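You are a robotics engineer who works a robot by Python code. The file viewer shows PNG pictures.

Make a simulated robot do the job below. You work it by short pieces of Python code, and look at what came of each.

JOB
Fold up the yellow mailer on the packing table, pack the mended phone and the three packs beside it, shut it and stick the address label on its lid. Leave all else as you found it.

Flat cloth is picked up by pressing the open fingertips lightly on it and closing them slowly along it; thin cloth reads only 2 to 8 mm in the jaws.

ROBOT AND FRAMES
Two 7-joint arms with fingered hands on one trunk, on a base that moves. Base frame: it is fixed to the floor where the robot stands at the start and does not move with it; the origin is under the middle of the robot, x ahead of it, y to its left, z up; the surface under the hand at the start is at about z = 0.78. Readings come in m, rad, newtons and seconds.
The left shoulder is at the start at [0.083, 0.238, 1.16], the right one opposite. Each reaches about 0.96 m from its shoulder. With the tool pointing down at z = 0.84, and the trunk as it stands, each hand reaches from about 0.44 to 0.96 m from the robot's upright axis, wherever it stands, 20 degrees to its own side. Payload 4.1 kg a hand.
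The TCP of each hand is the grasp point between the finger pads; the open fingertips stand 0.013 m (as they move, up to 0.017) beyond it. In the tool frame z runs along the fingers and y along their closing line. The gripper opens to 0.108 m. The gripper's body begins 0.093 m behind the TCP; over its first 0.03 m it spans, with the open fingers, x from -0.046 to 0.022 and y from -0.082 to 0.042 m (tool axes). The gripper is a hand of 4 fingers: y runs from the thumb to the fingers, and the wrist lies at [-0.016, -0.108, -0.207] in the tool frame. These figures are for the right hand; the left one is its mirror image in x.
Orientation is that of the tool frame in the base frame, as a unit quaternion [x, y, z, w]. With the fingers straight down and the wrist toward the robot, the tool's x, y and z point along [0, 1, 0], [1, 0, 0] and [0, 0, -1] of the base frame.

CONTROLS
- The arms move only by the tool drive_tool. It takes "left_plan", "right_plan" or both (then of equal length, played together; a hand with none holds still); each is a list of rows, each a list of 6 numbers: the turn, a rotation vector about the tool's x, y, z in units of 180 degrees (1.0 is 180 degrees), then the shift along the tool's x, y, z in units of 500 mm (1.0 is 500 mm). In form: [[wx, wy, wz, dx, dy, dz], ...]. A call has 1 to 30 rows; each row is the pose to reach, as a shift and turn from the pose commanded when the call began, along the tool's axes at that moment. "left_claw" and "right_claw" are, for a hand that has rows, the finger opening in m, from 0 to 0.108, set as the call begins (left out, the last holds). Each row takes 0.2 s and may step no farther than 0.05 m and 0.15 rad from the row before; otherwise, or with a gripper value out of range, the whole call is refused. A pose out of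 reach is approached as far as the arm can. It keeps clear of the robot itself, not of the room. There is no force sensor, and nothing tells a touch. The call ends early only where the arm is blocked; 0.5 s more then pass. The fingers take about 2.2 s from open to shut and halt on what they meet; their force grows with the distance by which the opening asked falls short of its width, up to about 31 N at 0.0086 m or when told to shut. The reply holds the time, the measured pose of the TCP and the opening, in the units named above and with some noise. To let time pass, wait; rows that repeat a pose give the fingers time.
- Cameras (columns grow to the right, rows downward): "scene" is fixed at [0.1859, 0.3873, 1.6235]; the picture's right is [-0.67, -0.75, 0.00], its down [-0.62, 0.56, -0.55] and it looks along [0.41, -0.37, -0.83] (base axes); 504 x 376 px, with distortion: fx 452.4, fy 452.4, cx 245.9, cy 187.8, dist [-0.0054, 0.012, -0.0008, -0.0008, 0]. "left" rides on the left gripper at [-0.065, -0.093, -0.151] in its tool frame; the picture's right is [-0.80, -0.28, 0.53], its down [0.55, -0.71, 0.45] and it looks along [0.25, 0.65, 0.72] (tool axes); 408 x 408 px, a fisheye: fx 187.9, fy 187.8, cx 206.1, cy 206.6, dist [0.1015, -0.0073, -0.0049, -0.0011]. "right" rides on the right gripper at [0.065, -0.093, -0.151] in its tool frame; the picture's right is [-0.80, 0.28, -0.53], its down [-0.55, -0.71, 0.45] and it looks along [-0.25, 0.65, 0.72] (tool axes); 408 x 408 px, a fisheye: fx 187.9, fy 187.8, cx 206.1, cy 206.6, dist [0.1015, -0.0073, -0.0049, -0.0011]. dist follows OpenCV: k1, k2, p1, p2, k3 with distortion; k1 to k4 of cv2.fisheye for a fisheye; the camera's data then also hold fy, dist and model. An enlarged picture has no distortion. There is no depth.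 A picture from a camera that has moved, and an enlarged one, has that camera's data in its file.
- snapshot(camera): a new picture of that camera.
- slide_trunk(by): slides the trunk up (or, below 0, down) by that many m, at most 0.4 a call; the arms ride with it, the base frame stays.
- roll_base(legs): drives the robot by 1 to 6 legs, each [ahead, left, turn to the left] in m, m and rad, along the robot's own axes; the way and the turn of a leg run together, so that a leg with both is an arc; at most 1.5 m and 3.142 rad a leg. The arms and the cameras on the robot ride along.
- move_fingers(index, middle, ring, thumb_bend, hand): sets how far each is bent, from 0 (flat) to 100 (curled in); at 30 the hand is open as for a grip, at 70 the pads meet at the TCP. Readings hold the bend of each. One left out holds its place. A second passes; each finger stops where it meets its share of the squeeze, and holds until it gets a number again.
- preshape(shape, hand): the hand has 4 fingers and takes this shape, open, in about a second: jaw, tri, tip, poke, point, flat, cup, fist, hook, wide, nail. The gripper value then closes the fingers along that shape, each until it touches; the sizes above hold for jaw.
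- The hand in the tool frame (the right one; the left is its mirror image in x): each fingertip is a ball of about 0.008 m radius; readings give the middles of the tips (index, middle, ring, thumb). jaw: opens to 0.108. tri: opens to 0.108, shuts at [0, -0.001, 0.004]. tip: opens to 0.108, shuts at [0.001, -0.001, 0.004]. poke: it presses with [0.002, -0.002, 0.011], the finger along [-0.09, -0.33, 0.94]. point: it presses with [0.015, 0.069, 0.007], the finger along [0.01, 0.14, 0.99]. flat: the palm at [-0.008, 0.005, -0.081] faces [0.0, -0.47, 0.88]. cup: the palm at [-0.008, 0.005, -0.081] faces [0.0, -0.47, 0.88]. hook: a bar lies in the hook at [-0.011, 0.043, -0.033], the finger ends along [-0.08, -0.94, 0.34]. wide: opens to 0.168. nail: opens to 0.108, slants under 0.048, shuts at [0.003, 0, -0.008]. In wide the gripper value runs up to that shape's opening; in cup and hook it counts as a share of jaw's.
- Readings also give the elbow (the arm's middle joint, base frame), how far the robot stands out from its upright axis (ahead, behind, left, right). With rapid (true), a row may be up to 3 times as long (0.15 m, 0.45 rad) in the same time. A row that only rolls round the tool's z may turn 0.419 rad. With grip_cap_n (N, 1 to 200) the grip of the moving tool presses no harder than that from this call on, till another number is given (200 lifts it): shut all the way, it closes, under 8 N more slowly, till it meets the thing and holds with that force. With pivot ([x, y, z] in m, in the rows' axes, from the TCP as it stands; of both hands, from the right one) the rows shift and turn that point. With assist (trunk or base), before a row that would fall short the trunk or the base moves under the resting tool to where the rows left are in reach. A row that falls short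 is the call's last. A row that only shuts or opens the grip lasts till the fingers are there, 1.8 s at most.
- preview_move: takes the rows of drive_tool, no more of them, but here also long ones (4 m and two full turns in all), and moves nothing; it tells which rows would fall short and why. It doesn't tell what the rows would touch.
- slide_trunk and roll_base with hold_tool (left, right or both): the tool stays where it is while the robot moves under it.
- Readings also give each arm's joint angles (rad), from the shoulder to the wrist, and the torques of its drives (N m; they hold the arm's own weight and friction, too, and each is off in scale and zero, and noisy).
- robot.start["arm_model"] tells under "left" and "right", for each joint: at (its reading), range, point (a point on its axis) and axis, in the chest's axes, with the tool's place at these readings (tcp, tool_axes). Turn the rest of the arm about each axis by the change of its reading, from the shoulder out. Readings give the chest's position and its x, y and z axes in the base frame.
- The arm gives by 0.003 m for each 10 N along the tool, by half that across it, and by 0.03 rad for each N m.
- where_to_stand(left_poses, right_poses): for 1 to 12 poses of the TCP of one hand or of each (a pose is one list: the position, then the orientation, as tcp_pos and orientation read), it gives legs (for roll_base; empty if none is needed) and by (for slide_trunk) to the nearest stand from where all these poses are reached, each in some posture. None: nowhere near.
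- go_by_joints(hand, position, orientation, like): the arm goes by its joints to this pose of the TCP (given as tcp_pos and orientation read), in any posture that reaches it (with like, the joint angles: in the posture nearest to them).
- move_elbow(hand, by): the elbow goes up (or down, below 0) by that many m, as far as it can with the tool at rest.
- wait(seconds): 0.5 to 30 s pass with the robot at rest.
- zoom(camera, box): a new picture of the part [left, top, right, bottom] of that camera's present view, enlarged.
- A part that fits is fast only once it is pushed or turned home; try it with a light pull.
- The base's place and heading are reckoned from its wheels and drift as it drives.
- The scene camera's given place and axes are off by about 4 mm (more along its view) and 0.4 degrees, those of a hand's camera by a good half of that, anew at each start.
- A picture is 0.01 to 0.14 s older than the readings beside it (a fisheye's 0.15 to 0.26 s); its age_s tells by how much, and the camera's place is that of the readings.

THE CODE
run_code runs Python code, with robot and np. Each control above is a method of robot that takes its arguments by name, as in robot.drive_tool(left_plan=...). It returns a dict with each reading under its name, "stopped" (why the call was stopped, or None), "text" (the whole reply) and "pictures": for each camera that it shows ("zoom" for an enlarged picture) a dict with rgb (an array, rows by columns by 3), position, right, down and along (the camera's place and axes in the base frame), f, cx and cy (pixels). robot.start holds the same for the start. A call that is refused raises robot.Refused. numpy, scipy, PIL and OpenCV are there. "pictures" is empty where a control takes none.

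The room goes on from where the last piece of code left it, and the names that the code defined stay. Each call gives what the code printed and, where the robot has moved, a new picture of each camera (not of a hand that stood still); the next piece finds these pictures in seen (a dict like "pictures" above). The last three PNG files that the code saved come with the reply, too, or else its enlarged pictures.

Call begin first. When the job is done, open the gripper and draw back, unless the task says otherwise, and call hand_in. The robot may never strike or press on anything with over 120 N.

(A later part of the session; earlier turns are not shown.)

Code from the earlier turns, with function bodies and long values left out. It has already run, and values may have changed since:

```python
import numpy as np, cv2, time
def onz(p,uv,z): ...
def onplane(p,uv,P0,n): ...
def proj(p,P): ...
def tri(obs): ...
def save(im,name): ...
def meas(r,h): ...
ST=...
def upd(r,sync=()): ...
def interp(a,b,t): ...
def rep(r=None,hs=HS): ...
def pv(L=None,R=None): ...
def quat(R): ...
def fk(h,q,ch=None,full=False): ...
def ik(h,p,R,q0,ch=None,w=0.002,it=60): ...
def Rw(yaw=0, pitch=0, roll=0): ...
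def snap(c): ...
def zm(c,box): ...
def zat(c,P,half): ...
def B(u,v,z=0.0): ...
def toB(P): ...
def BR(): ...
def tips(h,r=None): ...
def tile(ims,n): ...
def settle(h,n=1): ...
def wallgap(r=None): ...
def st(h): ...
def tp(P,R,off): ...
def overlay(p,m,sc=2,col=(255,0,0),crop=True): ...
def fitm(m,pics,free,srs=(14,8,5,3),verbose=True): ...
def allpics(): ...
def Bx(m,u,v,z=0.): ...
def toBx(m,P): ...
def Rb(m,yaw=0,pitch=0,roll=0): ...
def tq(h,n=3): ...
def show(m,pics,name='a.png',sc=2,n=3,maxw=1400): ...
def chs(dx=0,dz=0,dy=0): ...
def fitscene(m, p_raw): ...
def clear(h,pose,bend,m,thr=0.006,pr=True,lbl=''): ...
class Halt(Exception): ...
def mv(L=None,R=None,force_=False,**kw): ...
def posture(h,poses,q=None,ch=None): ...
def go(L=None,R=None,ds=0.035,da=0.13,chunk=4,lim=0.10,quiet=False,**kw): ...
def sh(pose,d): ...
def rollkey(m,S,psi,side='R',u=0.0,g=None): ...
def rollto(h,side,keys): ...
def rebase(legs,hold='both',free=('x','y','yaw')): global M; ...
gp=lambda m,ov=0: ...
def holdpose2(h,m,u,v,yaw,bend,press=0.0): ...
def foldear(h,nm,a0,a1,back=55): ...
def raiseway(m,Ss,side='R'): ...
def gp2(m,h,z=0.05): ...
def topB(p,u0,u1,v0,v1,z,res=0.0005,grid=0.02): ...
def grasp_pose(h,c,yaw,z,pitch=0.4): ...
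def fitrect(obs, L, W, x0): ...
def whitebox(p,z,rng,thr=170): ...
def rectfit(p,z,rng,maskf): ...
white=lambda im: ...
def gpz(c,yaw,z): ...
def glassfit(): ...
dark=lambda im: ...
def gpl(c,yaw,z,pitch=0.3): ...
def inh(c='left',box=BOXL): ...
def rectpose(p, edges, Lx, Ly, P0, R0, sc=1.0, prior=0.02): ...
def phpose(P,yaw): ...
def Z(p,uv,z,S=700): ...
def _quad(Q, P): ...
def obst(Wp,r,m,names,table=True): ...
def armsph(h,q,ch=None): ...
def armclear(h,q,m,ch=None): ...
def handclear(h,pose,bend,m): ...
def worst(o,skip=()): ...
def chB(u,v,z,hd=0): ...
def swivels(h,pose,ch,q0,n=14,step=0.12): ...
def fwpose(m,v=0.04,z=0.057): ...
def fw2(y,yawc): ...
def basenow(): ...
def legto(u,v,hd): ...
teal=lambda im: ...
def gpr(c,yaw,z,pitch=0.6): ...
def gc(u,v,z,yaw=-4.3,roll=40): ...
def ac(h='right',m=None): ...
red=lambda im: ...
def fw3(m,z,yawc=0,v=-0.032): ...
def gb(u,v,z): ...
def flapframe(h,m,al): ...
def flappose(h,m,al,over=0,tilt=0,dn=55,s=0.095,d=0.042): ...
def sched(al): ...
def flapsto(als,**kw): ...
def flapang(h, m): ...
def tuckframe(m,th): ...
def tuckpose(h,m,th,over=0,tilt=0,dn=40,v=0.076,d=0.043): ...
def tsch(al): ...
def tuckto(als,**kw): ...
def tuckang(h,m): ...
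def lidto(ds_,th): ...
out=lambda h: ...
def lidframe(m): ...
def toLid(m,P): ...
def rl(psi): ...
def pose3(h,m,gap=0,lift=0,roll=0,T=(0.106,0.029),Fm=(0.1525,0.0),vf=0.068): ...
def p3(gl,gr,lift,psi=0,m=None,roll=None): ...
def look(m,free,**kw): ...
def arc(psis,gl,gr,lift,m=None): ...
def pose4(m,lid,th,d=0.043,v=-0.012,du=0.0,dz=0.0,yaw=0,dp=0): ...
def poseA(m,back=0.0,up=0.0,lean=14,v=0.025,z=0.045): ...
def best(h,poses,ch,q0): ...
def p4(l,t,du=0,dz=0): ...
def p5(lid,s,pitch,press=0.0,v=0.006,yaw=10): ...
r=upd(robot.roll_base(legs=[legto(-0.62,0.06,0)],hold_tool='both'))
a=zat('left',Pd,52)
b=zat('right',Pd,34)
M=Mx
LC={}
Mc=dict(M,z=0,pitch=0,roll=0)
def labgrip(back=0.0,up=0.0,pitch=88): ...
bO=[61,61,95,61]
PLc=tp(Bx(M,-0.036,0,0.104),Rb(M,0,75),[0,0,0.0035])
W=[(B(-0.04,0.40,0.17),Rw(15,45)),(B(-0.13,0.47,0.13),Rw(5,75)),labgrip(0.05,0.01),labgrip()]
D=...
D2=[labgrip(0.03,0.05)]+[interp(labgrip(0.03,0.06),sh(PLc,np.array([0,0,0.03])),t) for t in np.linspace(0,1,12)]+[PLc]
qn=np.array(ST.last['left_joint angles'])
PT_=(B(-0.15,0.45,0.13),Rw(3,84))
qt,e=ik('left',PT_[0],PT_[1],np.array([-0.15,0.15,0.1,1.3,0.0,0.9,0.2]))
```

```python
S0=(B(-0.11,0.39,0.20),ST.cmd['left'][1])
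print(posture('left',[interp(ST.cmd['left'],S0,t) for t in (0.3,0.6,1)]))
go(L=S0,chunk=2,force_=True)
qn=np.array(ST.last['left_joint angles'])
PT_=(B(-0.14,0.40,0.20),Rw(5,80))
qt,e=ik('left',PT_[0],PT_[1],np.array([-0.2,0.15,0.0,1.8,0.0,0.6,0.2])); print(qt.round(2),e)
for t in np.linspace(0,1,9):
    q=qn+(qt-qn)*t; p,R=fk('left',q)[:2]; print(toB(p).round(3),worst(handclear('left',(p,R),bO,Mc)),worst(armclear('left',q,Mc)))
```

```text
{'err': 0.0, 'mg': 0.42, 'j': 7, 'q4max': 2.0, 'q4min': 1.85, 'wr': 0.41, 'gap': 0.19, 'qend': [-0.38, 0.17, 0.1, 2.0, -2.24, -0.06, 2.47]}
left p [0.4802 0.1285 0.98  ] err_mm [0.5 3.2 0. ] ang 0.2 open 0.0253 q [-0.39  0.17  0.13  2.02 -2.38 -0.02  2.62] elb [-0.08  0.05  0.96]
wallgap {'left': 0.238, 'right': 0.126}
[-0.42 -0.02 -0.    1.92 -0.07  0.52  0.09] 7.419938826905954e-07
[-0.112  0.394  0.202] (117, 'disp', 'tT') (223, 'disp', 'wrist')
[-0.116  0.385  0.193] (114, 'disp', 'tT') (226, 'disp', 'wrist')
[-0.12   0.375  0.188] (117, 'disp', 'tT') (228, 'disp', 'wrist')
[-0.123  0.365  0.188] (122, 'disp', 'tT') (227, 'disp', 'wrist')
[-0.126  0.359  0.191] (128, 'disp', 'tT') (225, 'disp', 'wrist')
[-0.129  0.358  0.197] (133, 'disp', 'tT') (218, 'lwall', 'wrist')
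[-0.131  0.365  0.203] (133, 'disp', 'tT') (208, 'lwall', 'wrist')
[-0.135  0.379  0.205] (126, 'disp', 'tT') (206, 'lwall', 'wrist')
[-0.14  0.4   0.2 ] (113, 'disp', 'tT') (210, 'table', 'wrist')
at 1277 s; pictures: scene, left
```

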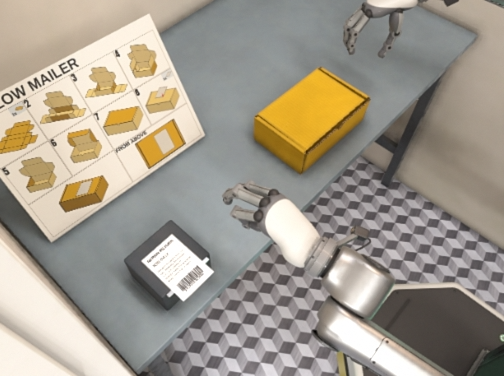

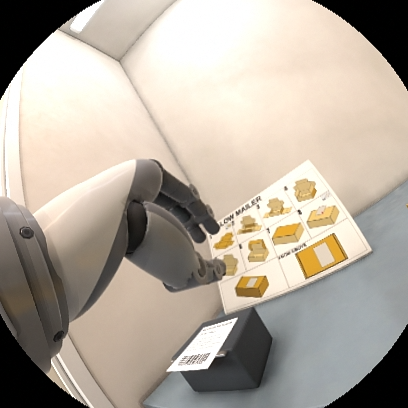

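```python
qt,e=ik('left',PT_[0],PT_[1],np.array([-0.38,0.2,-0.22,1.92,0.35,0.5,-0.2])); print(qt.round(2),e)
print(min(min(worst(handclear('left',fk('left',qn+(qt-qn)*t)[:2],bO,Mc))[0],worst(armclear('left',qn+(qt-qn)*t,Mc))[0]) for t in np.linspace(0,1,9)))
r=upd(robot.go_by_joints(hand='left',position=list(map(float,PT_[0])),orientation=quat(PT_[1]),like=list(map(float,qt)))); print(r['stopped']); ST.cmd['left']=meas(r,'left'); rep(None,['left'])
W=[(B(-0.165,0.47,0.12),Rw(2,86)),labgrip(0.05,0.004)]
print(posture('left',[interp(ST.cmd['left'],W[0],t) for t in (0.25,0.5,0.75,1)]+[W[1],labgrip()]))
go(L=W,chunk=3,lim=0.12,ds=0.025); settle('left'); st('left'); print(ac('left'))
a=zat('left',B(-0.11,0.513,0.07),70); b=zat('right',B(-0.11,0.513,0.07),34); c_=zat('scene',B(-0.11,0.513,0.07),52)
save(tile([cv2.resize(a['rgb'],(600,600)),cv2.resize(b['rgb'],(600,600))],2),'a.png')
```

```text
[-0.44  0.14 -0.13  2.    0.33  0.49 -0.26] 2.8410788002282272e-05
113
Traceback (most recent call last):
  File "code222", line 3, in <module>
    r=upd(robot.go_by_joints(hand='left',position=list(map(float,PT_[0])),orientation=quat(PT_[1]),like=list(map(float,qt)))); print(r['stopped']); ST.cmd['left']=meas(r,'left'); rep(None,['left'])
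          ~~~~~~~~~~~~~~~~~~^^^^^^^^^^^^^^^^^^^^^^^^^^^^^^^^^^^^^^^^^^^^^^^^^^^^^^^^^^^^^^^^^^^^^^^^^^^^^^^^^^^^^^^^^^^^^^^^
Refused: it found no way there; nothing moved
at 1277 s; pictures: scene
```

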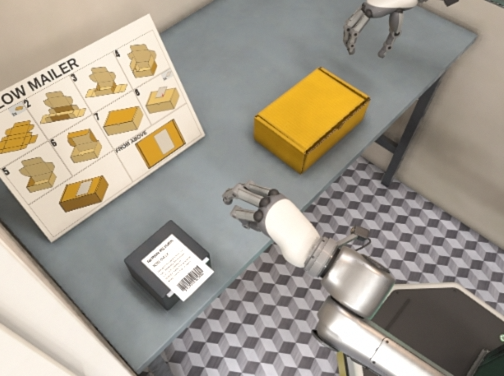

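```python
for PT_,seed in (((B(-0.03,0.36,0.21),Rw(5,80)),[-0.15,0.25,-0.25,1.8,0.35,0.5,-0.2]),((B(-0.05,0.40,0.2),Rw(10,85)),[-0.15,0.3,-0.2,1.7,0.2,0.6,0.0])):
    qt,e=ik('left',PT_[0],PT_[1],np.array(seed)); print(qt.round(2),e)
    cl=min(min(worst(handclear('left',fk('left',qn+(qt-qn)*t)[:2],bO,Mc))[0],worst(armclear('left',qn+(qt-qn)*t,Mc))[0]) for t in np.linspace(0,1,9)); print(cl)
    if cl<60: continue
    try:
        r=upd(robot.go_by_joints(hand='left',position=list(map(float,PT_[0])),orientation=quat(PT_[1]),like=list(map(float,qt)))); print(r['stopped']); ST.cmd['left']=meas(r,'left'); rep(None,['left']); break
    except robot.Refused as ex: print(ex)
```

```text
[-0.18  0.03 -0.1   1.86  0.34  0.37 -0.36] 9.303405912146073e-07
115
it found no way there; nothing moved
[-0.18 -0.01 -0.02  1.75  0.2   0.56 -0.24] 2.9678775582717694e-06
96
it found no way there; nothing moved
at 1277 s; pictures: scene
```

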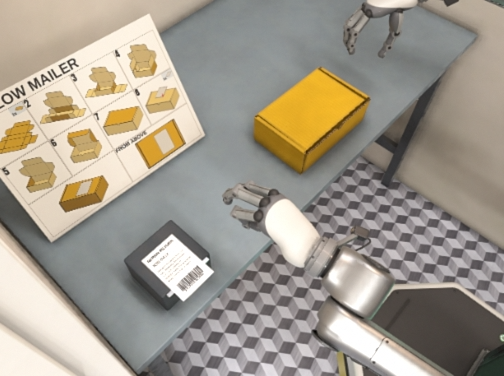

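```python
KQ=[qn,np.array([-0.22,0.22,-0.05,2.05,-2.0,-0.4,2.25]),np.array([-0.08,0.25,-0.15,2.08,-1.0,-0.45,1.25]),np.array([-0.05,0.25,-0.15,2.08,0.0,-0.45,0.22]),np.array([-0.2,0.25,-0.15,1.95,0.05,0.0,0.15]),np.array([-0.28,0.25,-0.12,1.75,0.1,0.55,0.1])]
def qpath(h,KQ,n=8):
    p0,R0=fk(h,KQ[0])[:2]; pc,Rc=ST.cmd[h]; out=[]
    for a_,b_ in zip(KQ,KQ[1:]):
        seg=[]
        for t in np.linspace(0,1,n+1)[1:]:
            q=a_+(b_-a_)*t; p,R=fk(h,q)[:2]; seg.append(((p+pc-p0,R@R0.T@Rc),q))
        out.append(seg)
    return out
SEG=qpath('left',KQ)
for seg in SEG: print(toB(seg[-1][0][0]).round(3),(seg[-1][0][1][:,2]@BR()).round(2),min(worst(handclear('left',p,bO,Mc)) for p,q in seg),min(worst(armclear('left',q,Mc)) for p,q in seg))
for seg in SEG[:3]:
    for k in (0,4):
        mv(L=[p for p,q in seg[k:k+4]],force_=True,quiet=True,ds=0.03,da=0.11); print(np.round(ST.last['left_joint angles'],2),seg[k+3][1].round(2),wallgap()['left'])
        if wallgap()['left']<0.1: raise Halt('elbow')
```

```text
[-0.078  0.361  0.337] [ 0.97  0.18 -0.17] (137, 'disp', 'tT') (217, 'disp', 'wrist')
[-0.027  0.372  0.326] [ 0.9   0.11 -0.42] (237, 'disp', 'tM') (212, 'lwall', 'elbow')
[0.001 0.335 0.235] [ 0.78 -0.09 -0.62] (175, 'disp', 'tM') (194, 'disp', 'wrist')
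[-0.036  0.35   0.186] [ 0.87 -0.13 -0.48] (123, 'disp', 'tM') (146, 'disp', 'wrist')
[-0.082  0.39   0.165] [ 0.97 -0.11 -0.22] (75, 'disp', 'tM') (136, 'disp', 'wrist')
[-0.31  0.2   0.04  2.04 -2.22 -0.21  2.46] [-0.3   0.2   0.04  2.04 -2.19 -0.21  2.44] 0.235
[-0.23  0.2  -0.04  2.05 -2.03 -0.38  2.28] [-0.22  0.22 -0.05  2.05 -2.   -0.4   2.25] 0.227
[-0.16  0.03  0.05  2.07 -1.62 -0.19  1.76] [-0.15  0.24 -0.1   2.06 -1.5  -0.43  1.75] 0.291
[-0.09  0.26 -0.16  2.08 -1.03 -0.45  1.28] [-0.08  0.25 -0.15  2.08 -1.   -0.45  1.25] 0.21
[-0.06  0.46 -0.27  2.04 -0.78 -0.51  1.19] [-0.06  0.25 -0.15  2.08 -0.5  -0.45  0.74] 0.14
[-0.02  0.58 -0.36  1.96 -0.68 -0.38  1.18] [-0.05  0.25 -0.15  2.08  0.   -0.45  0.22] 0.101
at 1285 s; pictures: scene, left
```

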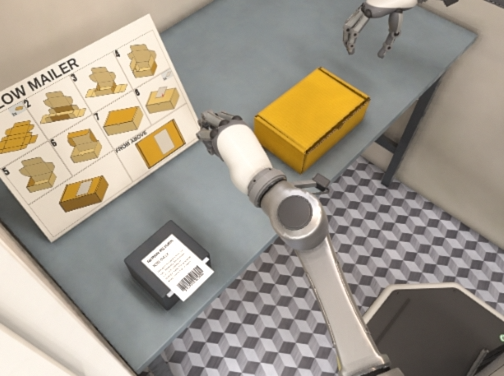

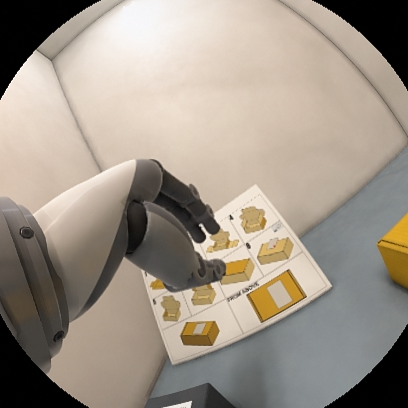

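```python
upd(robot.move_elbow(hand='left',by=-0.06)); q0_=np.array(ST.last['left_joint angles']); print(q0_.round(2),wallgap())
q1_=q0_.copy(); q1_[5]=0.55; q1_[0]=-0.22; q1_[3]=1.78
SEG=qpath('left',[q0_,q1_],n=12)
seg=SEG[0]; print(toB(seg[-1][0][0]).round(3),(seg[-1][0][1][:,2]@BR()).round(2),min(worst(handclear('left',p,bO,Mc)) for p,q in seg),min(worst(armclear('left',q,Mc)) for p,q in seg))
if min(worst(handclear('left',p,bO,Mc)) for p,q in seg)[0]<40: raise Halt('near')
for k in (0,4,8):
    mv(L=[p for p,q in seg[k:k+4]],force_=True,quiet=True,ds=0.03,da=0.11); print(np.round(ST.last['left_joint angles'],2),seg[k+3][1].round(2),wallgap()['left'])
    if wallgap()['left']<0.1: raise Halt('elbow')
```

```text
[-0.05  0.14 -0.07  2.12  0.18 -0.51 -0.04] {'left': 0.253, 'right': 0.127}
[-0.056  0.396  0.202] [ 0.99  0.01 -0.11] (97, 'disp', 'fore') (117, 'disp', 'wrist')
[-0.11  0.12 -0.06  2.02  0.22 -0.18 -0.1 ] [-0.11  0.14 -0.07  2.01  0.18 -0.16 -0.04] 0.258
[-0.17  0.15 -0.08  1.92  0.27  0.18 -0.13] [-0.16  0.14 -0.07  1.89  0.18  0.2  -0.04] 0.248
[-0.23  0.18 -0.11  1.8   0.29  0.55 -0.14] [-0.22  0.14 -0.07  1.78  0.18  0.55 -0.04] 0.238
at 1290 s; pictures: scene, left
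```

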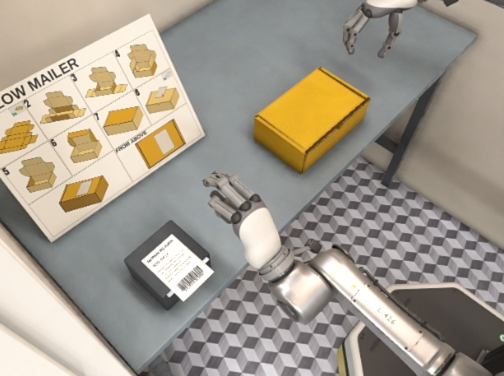

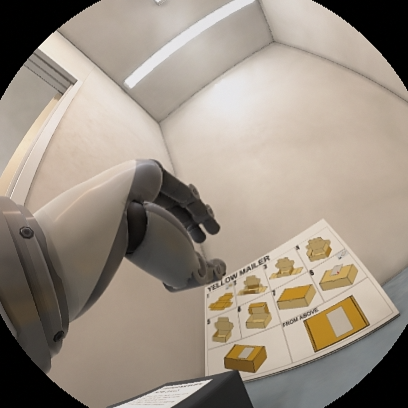

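```python
W=[(B(-0.165,0.46,0.14),Rw(2,86)),labgrip(0.055,0.012),labgrip(0.04,0.0)]
print(posture('left',[interp(ST.cmd['left'],W[0],t) for t in (0.25,0.5,0.75,1)]+W[1:]+[labgrip()]))
print(min(worst(handclear('left',interp(ST.cmd['left'],W[0],t),bO,Mc)) for t in np.linspace(0,1,8)))
go(L=W,chunk=3,lim=0.12,ds=0.025); settle('left'); st('left'); print(ac('left'))
a=zat('left',B(-0.11,0.513,0.07),70); b=zat('right',B(-0.11,0.513,0.07),34); c_=zat('scene',B(-0.11,0.513,0.07),52)
def mark(p,P,sc,col=(255,0,0)):
    im=cv2.resize(np.ascontiguousarray(p['rgb']),None,fx=sc,fy=sc,interpolation=cv2.INTER_CUBIC)
    for uv in (proj(p,P)+0.5)*sc: cv2.drawMarker(im,(int(uv[0]),int(uv[1])),col,cv2.MARKER_CROSS,12,1)
    return im
PP_=np.array(list(LC.values())+list(tips('left')))
save(tile([mark(a,PP_,1.7),mark(b,PP_,1.7)],2),'a.png'); save(mark(c_,PP_,1.6),'b.png')
```

```text
{'err': 0.0, 'mg': 0.6, 'j': 2, 'q4max': 1.78, 'q4min': 1.15, 'wr': 0.47, 'gap': 0.17, 'qend': [-0.14, 0.37, -0.17, 1.15, 0.38, 1.19, 0.03]}
(60, 'disp', 'tT')
left p [0.4275 0.2467 0.8519] err_mm [-1.8  1.8  0.3] ang 0.3 open 0.0253 q [-0.24  0.37 -0.16  1.23  0.37  1.21  0.04] elb [-0.03  0.13  0.96]
wallgap {'left': 0.171, 'right': 0.126}
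left tcpB [-151.   514.1   70.6] err [-1.   0.6 -1. ] ang 0.5 tips [[-146.1, 504.4, 91.8], [-146.3, 522.9, 91.7], [-211.4, 540.2, 64.9], [-148.1, 514.6, 49.0]] bend [60.0, 60.0, 95.0, 61.0] op 0.0253
(82, 'lwall', 'wrist')
at 1296 s; pictures: scene, left, a.png, b.png
```

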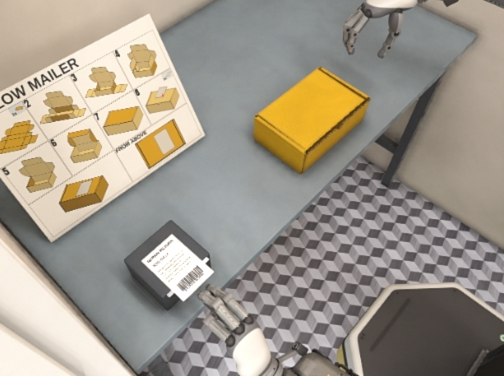

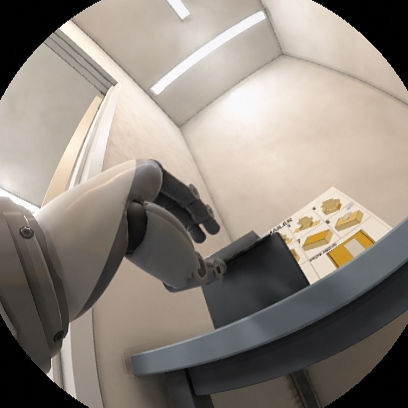

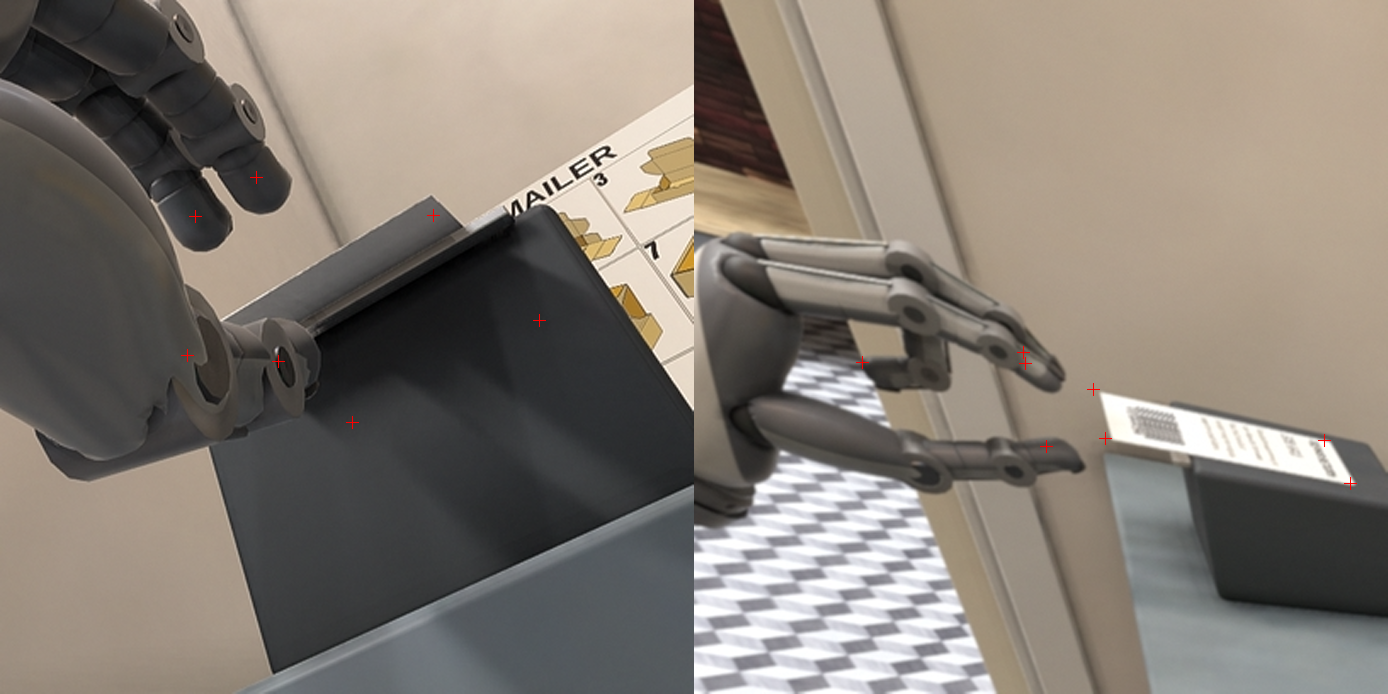

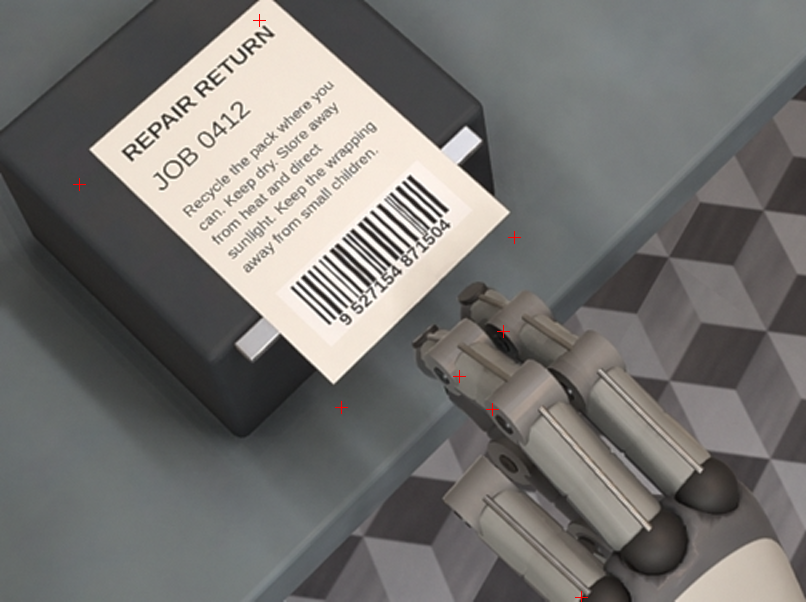

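```python
ey_=BR()[:,1]
for vv in (0.474,0.477,0.48):
    print(vv,'BR',toB(onplane(a,np.array([433,196])/1.7,B(0,vv,0),ey_)).round(4),'edge at bar',toB(onplane(a,np.array([462,229])/1.7,B(0,vv,0),ey_)).round(4))
for zz in (0.071,0.073,0.075): print(zz,toB(onz(a,np.array([(433,196),(330,256),(225,316),(462,229)])/1.7,0.78+zz)).round(4).tolist())
print('disp foot',toB(onz(a,np.array([(272,672),(690,487)])/1.7,0.78)).round(4).tolist())
```

```text
0.474 BR [[-0.1167  0.474   0.078 ]] edge at bar [[-0.1002  0.474   0.074 ]]
0.477 BR [[-0.0946  0.477   0.0889]] edge at bar [[-0.0761  0.477   0.0844]]
0.48 BR [[-0.0725  0.48    0.0997]] edge at bar [[-0.0519  0.48    0.0948]]
0.071 [[-0.1309, 0.4721, 0.071], [-0.1321, 0.4998, 0.071], [-0.1338, 0.5298, 0.071], [-0.1072, 0.4731, 0.071]]
0.073 [[-0.1269, 0.4726, 0.073], [-0.128, 0.5011, 0.073], [-0.1298, 0.5318, 0.073], [-0.1025, 0.4737, 0.073]]
0.075 [[-0.1228, 0.4732, 0.075], [-0.124, 0.5023, 0.075], [-0.1258, 0.5337, 0.075], [-0.0979, 0.4743, 0.075]]
disp foot [[-0.1575, 0.5307, 0.0], [-0.1492, 0.458, 0.0]]
at 1296 s; pictures: none, as the robot has not moved
```

```python
def labgrip(back=0.0,up=0.0,pitch=88): return tp(B(-0.1105-back,0.511,0.0742+up),Rw(1.0,pitch),[0,0,0.0035])
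mv(L=[labgrip(0.03),labgrip()],ds=0.008,quiet=True,hold=1); settle('left'); st('left')
a=zat('left',B(-0.11,0.513,0.07),55); b=zat('right',B(-0.10,0.513,0.07),34); c_=zat('scene',B(-0.10,0.513,0.07),45)
save(tile([cv2.resize(a['rgb'],(694,694)),cv2.resize(b['rgb'],(694,694))],2),'a.png'); save(cv2.resize(c_['rgb'],None,fx=1.4,fy=1.4),'b.png')
```

```text
left tcpB [-115.1  510.1   73.5] err [-1.1 -0.8 -0.8] ang 0.2 tips [[-110.1, 500.4, 94.6], [-110.3, 518.9, 94.6], [-175.5, 535.9, 67.9], [-112.1, 510.6, 51.9]] bend [60.0, 60.0, 95.0, 61.0] op 0.0253
at 1298 s; pictures: scene, left, a.png, b.png
```

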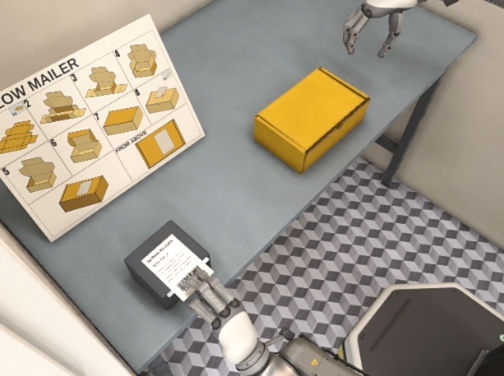

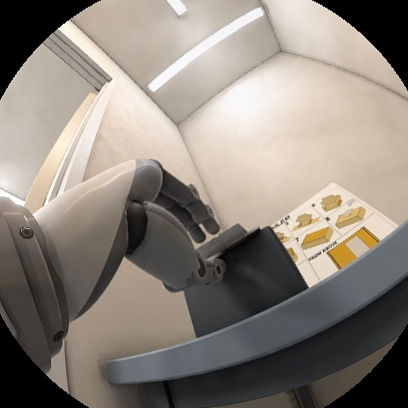

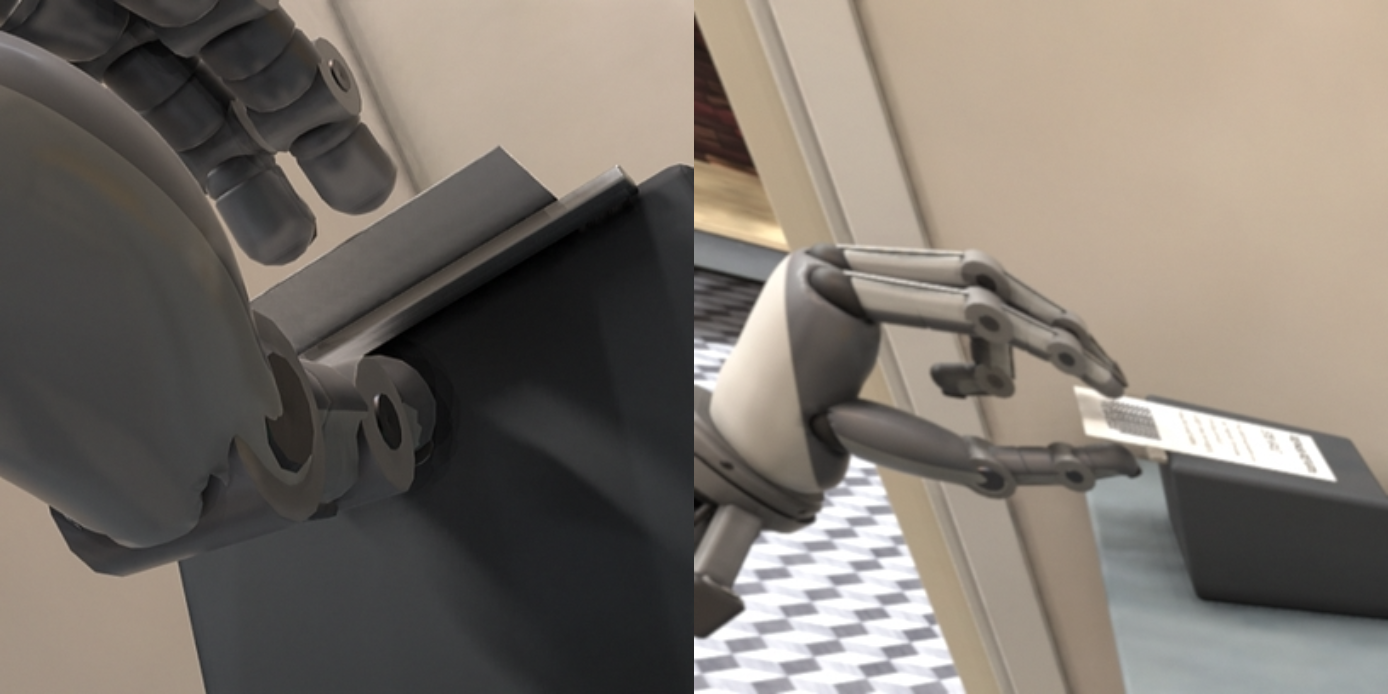

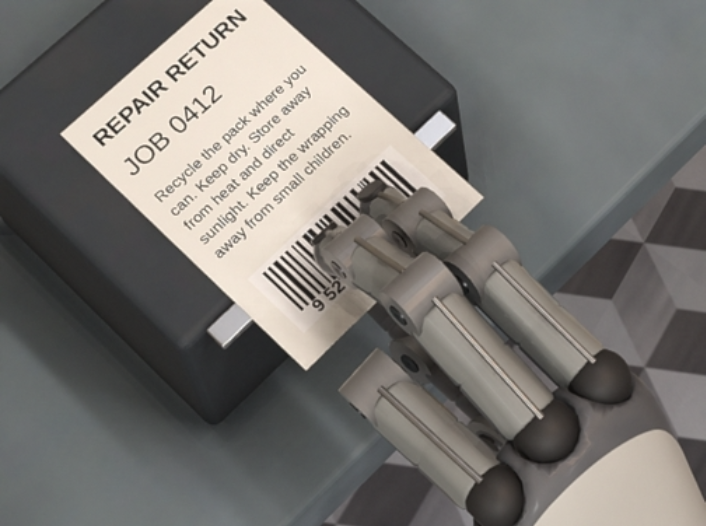

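```python
mv(lc=0.0,grip_cap_n=14,hold=4,quiet=True); st('left')
b0=zat('right',B(-0.10,0.513,0.07),34); c0=zat('scene',B(-0.08,0.513,0.07),50)
mv(L=[labgrip(0.008,0.003)],ds=0.003,quiet=True,hold=2); st('left')
b1=zat('right',B(-0.10,0.513,0.07),34); c1=zat('scene',B(-0.08,0.513,0.07),50)
save(tile([cv2.resize(z['rgb'],(600,600)) for z in (b0,b1)]+[cv2.resize(z['rgb'],(600,448)) for z in (c0,c1)],2),'a.png')
```

```text
left tcpB [-113.5  510.7   76.5] err [ 0.5 -0.3  2.2] ang 0.2 tips [[-109.0, 501.0, 81.7], [-108.3, 518.7, 82.1], [-183.1, 536.9, 73.1], [-111.9, 509.1, 70.1]] bend [70.0, 70.0, 100.0, 71.0] op 0.0001
left tcpB [-123.6  510.2   77.5] err [-1.6 -0.7  0.2] ang 0.4 tips [[-119.4, 500.8, 81.9], [-119.0, 518.9, 82.2], [-194.1, 536.7, 74.8], [-120.4, 509.3, 70.2]] bend [70.0, 71.0, 100.0, 71.0] op 0.0001
at 1302 s; pictures: scene, left, a.png
```

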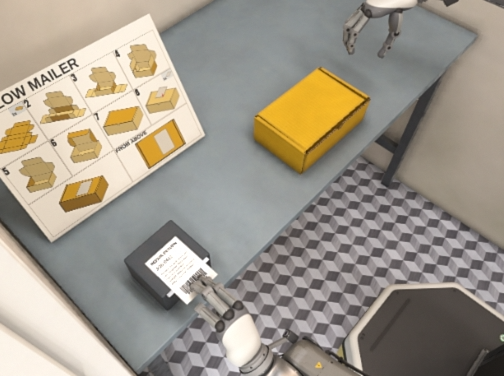

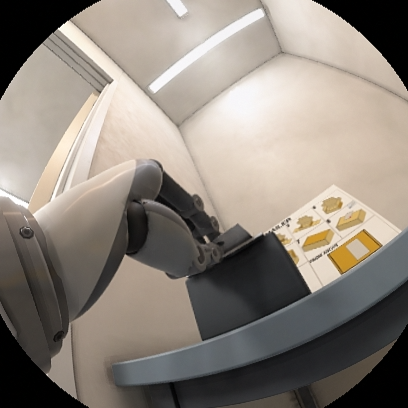

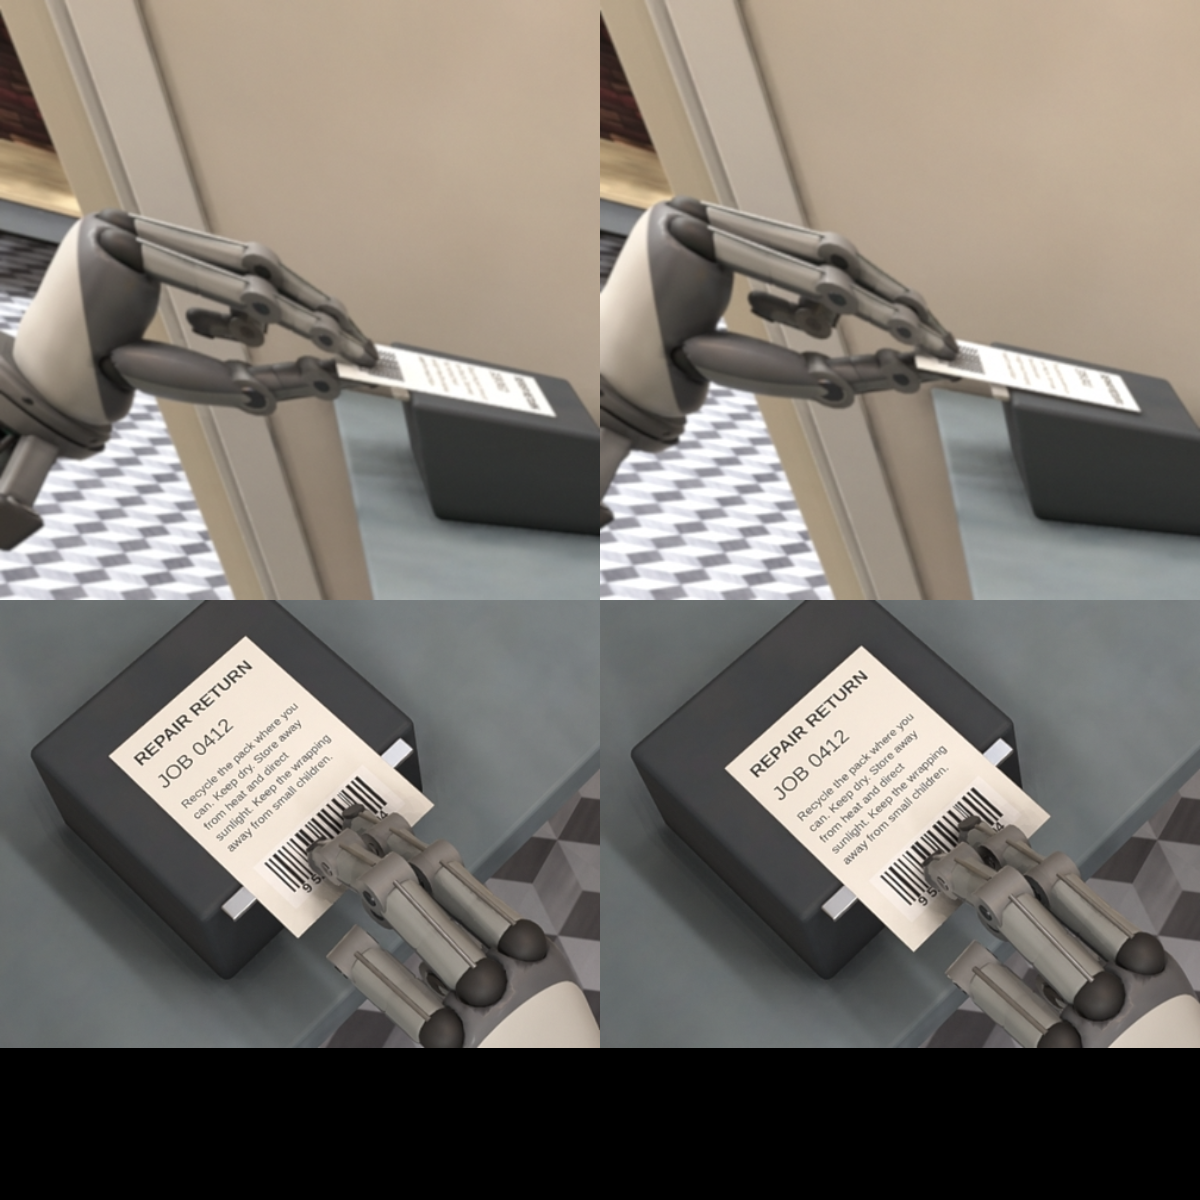

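```python
import inspect
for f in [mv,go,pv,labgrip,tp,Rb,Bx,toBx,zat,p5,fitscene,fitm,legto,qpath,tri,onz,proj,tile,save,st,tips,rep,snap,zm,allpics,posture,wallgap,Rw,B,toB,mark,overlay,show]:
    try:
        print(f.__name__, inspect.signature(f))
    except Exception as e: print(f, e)
print(M)
st()
```

```text
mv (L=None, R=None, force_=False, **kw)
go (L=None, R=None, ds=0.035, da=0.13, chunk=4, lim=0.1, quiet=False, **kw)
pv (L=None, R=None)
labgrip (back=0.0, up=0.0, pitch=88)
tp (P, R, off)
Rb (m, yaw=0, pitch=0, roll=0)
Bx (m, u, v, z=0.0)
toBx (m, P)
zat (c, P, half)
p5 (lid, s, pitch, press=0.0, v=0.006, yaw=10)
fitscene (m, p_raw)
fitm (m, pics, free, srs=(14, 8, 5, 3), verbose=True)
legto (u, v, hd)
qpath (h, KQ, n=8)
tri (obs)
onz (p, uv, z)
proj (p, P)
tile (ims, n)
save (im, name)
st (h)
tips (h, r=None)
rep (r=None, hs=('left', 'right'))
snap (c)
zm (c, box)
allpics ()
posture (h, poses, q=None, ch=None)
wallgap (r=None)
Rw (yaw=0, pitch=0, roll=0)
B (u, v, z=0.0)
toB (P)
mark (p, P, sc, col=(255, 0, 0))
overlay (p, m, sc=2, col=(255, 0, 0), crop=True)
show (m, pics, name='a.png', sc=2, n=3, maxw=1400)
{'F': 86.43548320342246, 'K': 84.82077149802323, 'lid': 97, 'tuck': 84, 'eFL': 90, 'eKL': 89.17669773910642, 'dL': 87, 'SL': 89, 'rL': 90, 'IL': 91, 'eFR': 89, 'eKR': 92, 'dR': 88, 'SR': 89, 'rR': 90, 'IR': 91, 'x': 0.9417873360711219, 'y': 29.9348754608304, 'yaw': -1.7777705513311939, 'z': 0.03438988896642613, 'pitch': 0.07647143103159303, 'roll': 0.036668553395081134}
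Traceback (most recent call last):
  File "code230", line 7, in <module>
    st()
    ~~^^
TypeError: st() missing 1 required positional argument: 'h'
at 1302 s; pictures: none, as the robot has not moved
```

```python
print(st('left'))
print(labgrip(0.008,0.003))
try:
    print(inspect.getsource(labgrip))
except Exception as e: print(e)
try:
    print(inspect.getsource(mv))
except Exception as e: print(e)
```

```text
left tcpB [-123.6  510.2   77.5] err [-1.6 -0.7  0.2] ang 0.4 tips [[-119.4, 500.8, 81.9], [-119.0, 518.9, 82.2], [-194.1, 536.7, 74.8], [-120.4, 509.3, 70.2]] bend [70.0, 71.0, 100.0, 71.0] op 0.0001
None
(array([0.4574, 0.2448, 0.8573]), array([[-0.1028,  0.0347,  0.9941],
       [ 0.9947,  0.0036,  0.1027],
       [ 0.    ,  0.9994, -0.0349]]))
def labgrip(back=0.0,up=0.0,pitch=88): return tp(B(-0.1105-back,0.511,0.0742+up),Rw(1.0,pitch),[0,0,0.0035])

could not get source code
at 1302 s; pictures: none, as the robot has not moved
```

```python
mv(L=[labgrip(0.015,0.015),labgrip(0.03,0.06)],ds=0.01)
st('left')
ps=allpics()
print(ps.keys() if hasattr(ps,'keys') else type(ps))
z=zat('scene',B(-0.08,0.51,0.11),60)
save(z['rgb'],'a.png')
```

```text
left p [0.4341 0.2423 0.9153] err_mm [-1.4 -0.6  1. ] ang 0.4 open 0.0001 q [-0.32  0.38 -0.09  1.51  0.35  1.    0.03] elb [-0.06  0.13  0.97]
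left tcpB [-145.4  510.5  135.3] err [-1.4 -0.5  1. ] ang 0.4 tips [[-141.3, 501.0, 139.7], [-140.9, 519.2, 139.0], [-215.9, 537.0, 132.8], [-142.3, 509.5, 128.0]] bend [70.0, 71.0, 100.0, 70.0] op 0.0001
<class 'list'>
at 1304 s; pictures: scene, left, a.png
```

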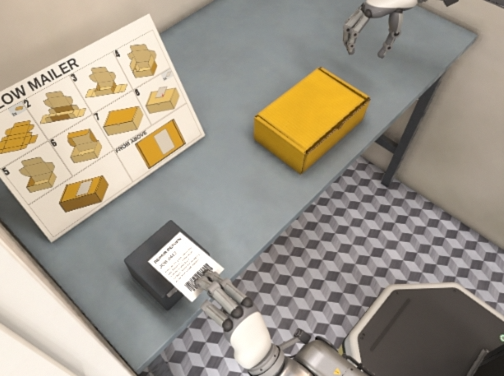

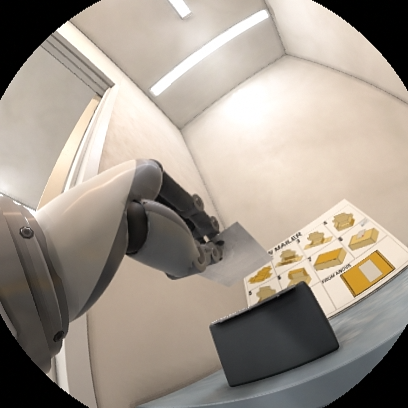

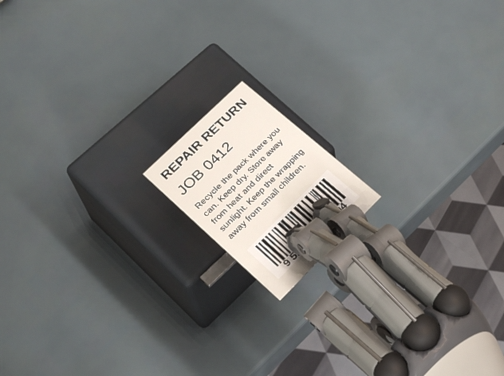

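```python
z1=zm('scene',[120,100,210,180]); z2=zm('scene',[135,70,195,125]); z3=zm('scene',[45,165,125,225]); z4=zm('left',[150,200,290,310])
save(tile([z1['rgb'],z2['rgb'],z3['rgb'],z4['rgb']],2),'a.png')
```

```text
at 1304 s; pictures: a.png
```

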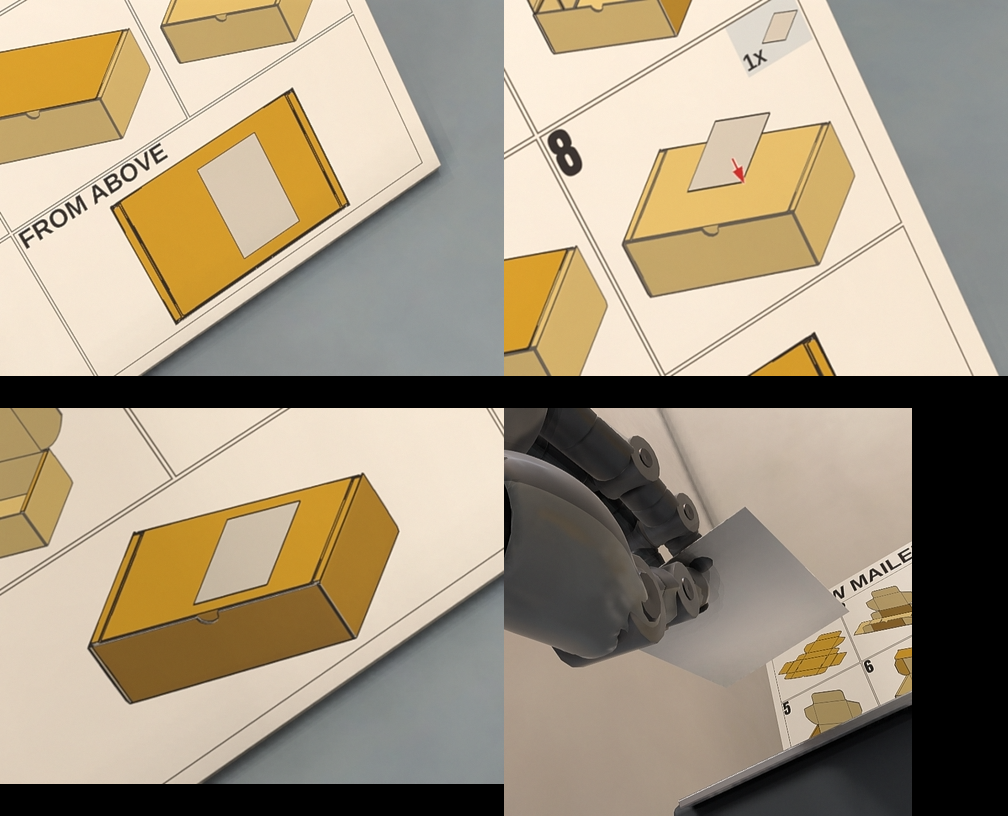

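```python
import cv2
z1=zm('scene',[128,112,200,178])
im=z1['rgb']; print(im.shape)
save(cv2.resize(im,None,fx=2.5,fy=2.5,interpolation=cv2.INTER_CUBIC),'a.png')
ZB=z1
```

```text
(376, 504, 3)
at 1304 s; pictures: a.png
```

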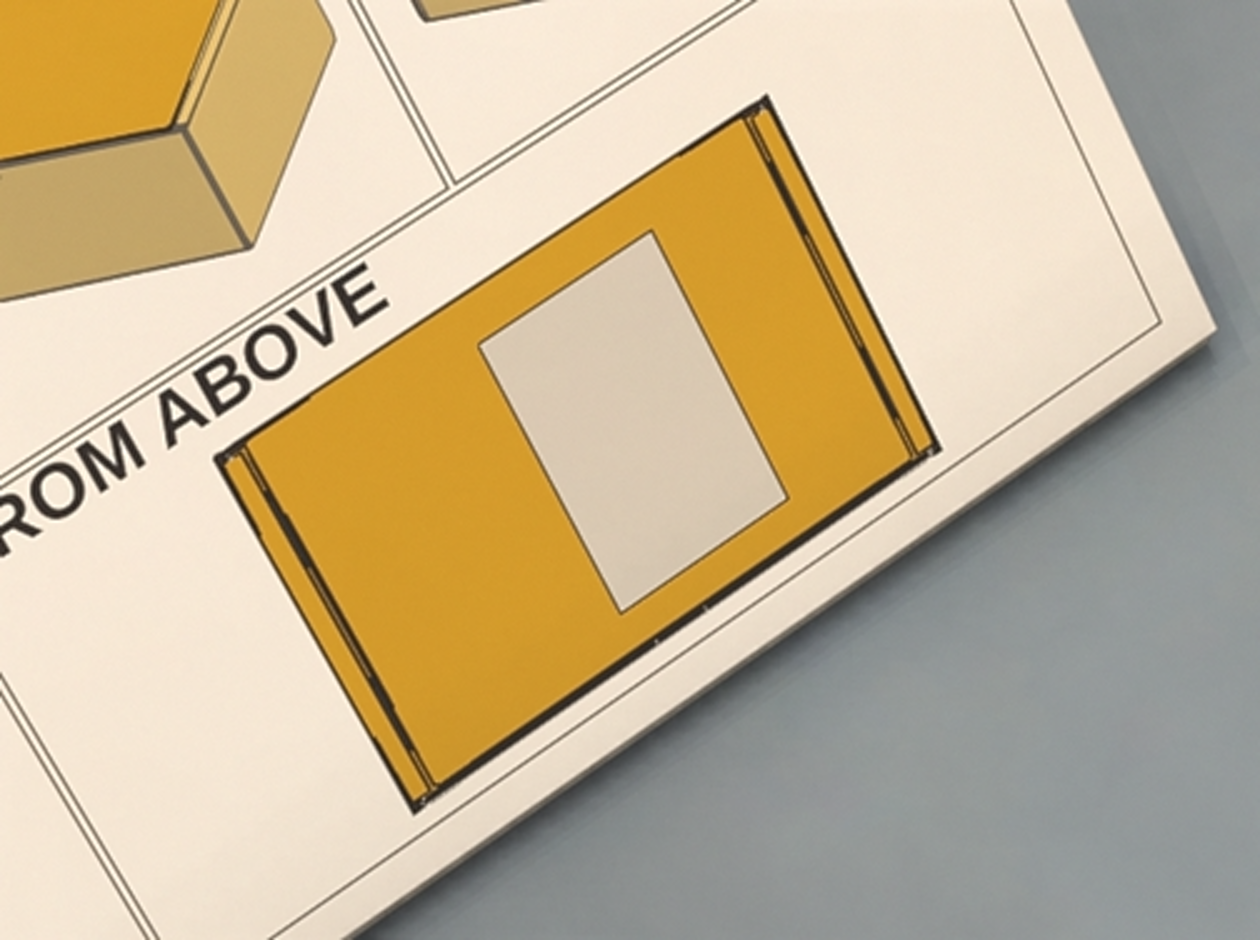

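```python
src=np.float32([[216,456],[767,96],[941,449],[414,813]])
lab=np.float32([[479,345],[652,230],[789,498],[622,613]])
W,D=240.,153.
H=cv2.getPerspectiveTransform(src,np.float32([[-W/2,D/2],[W/2,D/2],[W/2,-D/2],[-W/2,-D/2]]))
q=cv2.perspectiveTransform(lab[None],H)[0]
print(q.round(1), q.mean(0), 'w',(q[1,0]+q[2,0]-q[0,0]-q[3,0])/2,'h',(q[0,1]+q[1,1]-q[2,1]-q[3,1])/2)
oth=np.float32([[246,445],[744,118],[912,458],[439,788],[657,641],[706,608]])
print(cv2.perspectiveTransform(oth[None],H)[0].round(1))
big=cv2.resize(ZB['rgb'],None,fx=2.5,fy=2.5,interpolation=cv2.INTER_CUBIC)
A=np.array([[4,0,560],[0,-4,380],[0,0,1.]])
save(cv2.warpPerspective(big,A@H,(1120,760)),'a.png')
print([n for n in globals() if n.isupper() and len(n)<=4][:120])
```

```text
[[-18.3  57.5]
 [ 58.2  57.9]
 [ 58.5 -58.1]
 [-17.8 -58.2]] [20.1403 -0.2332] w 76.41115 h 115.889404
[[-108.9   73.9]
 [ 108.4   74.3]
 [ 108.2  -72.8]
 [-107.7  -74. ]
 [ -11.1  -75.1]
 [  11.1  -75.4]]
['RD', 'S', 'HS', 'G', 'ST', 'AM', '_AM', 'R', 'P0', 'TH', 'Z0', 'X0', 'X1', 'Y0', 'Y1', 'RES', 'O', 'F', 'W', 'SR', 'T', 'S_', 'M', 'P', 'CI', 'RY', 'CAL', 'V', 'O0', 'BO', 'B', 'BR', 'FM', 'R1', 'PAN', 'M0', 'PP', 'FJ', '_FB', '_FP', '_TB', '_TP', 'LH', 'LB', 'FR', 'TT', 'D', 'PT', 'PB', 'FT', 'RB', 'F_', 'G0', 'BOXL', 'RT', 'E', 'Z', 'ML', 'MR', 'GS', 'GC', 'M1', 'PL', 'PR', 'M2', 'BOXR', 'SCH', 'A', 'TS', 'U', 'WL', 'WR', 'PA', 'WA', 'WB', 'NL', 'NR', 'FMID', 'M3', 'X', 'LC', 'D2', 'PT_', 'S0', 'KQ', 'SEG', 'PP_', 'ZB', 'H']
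at 1304 s; pictures: a.png
```

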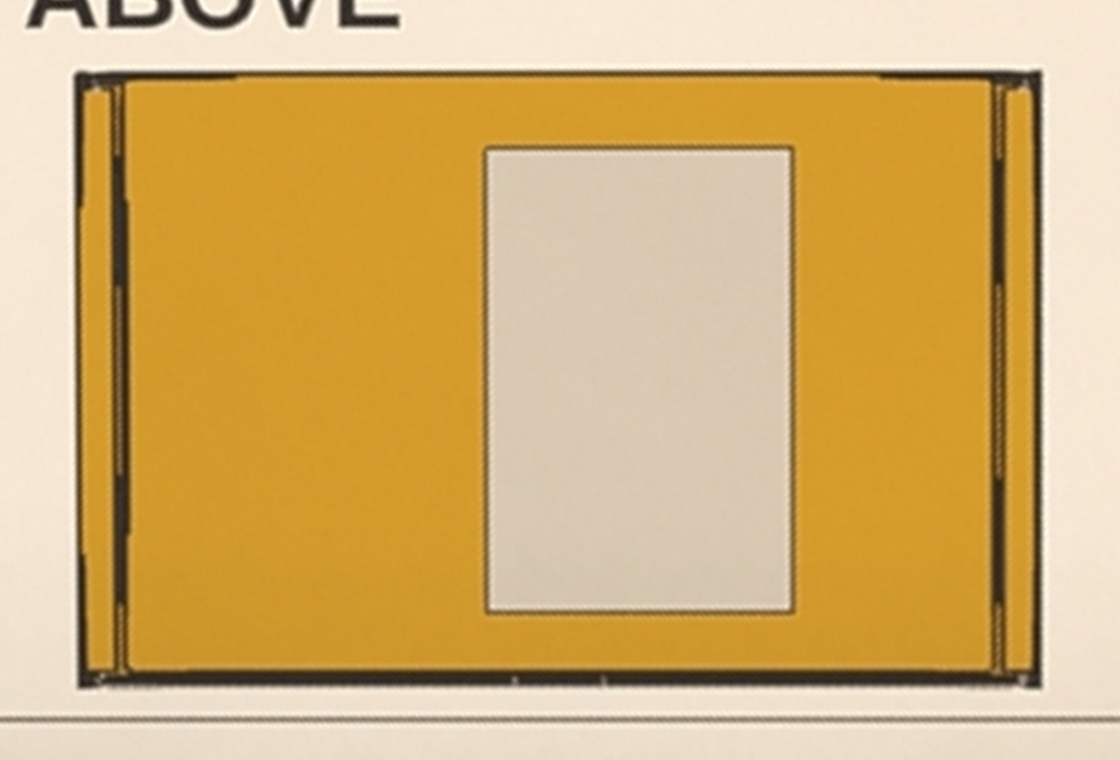

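```python
import types,dis
def gl(co):
    s=set(i.argval for i in dis.get_instructions(co) if i.opname in('LOAD_GLOBAL','LOAD_NAME'))
    for c in co.co_consts:
        if isinstance(c,types.CodeType): s|=gl(c)
    return s
for n,f in list(globals().items()):
    if isinstance(f,types.FunctionType):
        u=gl(f.__code__)&{'W','D','H','A','q','src','lab','oth','big','im','z','z1','z2','z3','z4','ps','f','n','u'}
        if u: print(n,u)
```

```text
at 1304 s; pictures: none, as the robot has not moved
```

```python
def PLp(u=-0.036,v=-0.020,z=0.104,pitch=75,yaw=0,roll=0): return tp(Bx(Mc,u,v,z),Rb(Mc,yaw,pitch,roll),[0,0,0.0035])
path=[labgrip(0.03,0.08),tp(B(-0.11,0.35,0.16),Rw(0,80),[0,0,0.0035]),tp(B(-0.09,0.18,0.16),Rw(-1,76),[0,0,0.0035]),PLp(z=0.15),PLp(z=0.12),PLp(),PLp(u=-0.09,z=0.104)]
print(posture('left',path))
print(pv(L=path[:5]))
print([ (j['range']) for j in robot.start['arm_model']['left']['joints']] if 'joints' in robot.start['arm_model']['left'] else robot.start['arm_model']['left'].keys())
```

```text
{'err': 0.0, 'mg': 0.1, 'j': 2, 'q4max': 1.85, 'q4min': 1.43, 'wr': 0.3, 'gap': 0.17, 'qend': [-0.04, -0.01, -0.92, 1.56, 1.03, 0.94, -1.24]}
every row is in reach
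left fingertips at the last pose, as now bent (base frame): [[0.587, -0.257, 0.906], [0.586, -0.238, 0.905], [0.51, -0.224, 0.916], [0.582, -0.248, 0.895]]
{'stopped': None, 'text': 'every row is in reach\nleft fingertips at the last pose, as now bent (base frame): [[0.587, -0.257, 0.906], [0.586, -0.238, 0.905], [0.51, -0.224, 0.916], [0.582, -0.248, 0.895]]', 'every row is in reach': '', 'left fingertips at the last pose, as now bent (base frame)': [[0.587, -0.257, 0.906], [0.586, -0.238, 0.905], [0.51, -0.224, 0.916], [0.582, -0.248, 0.895]], 'pictures': {}}
dict_keys(['at', 'range', 'point', 'axis', 'slides', 'tcp', 'tool_axes'])
at 1304 s; pictures: scene
```

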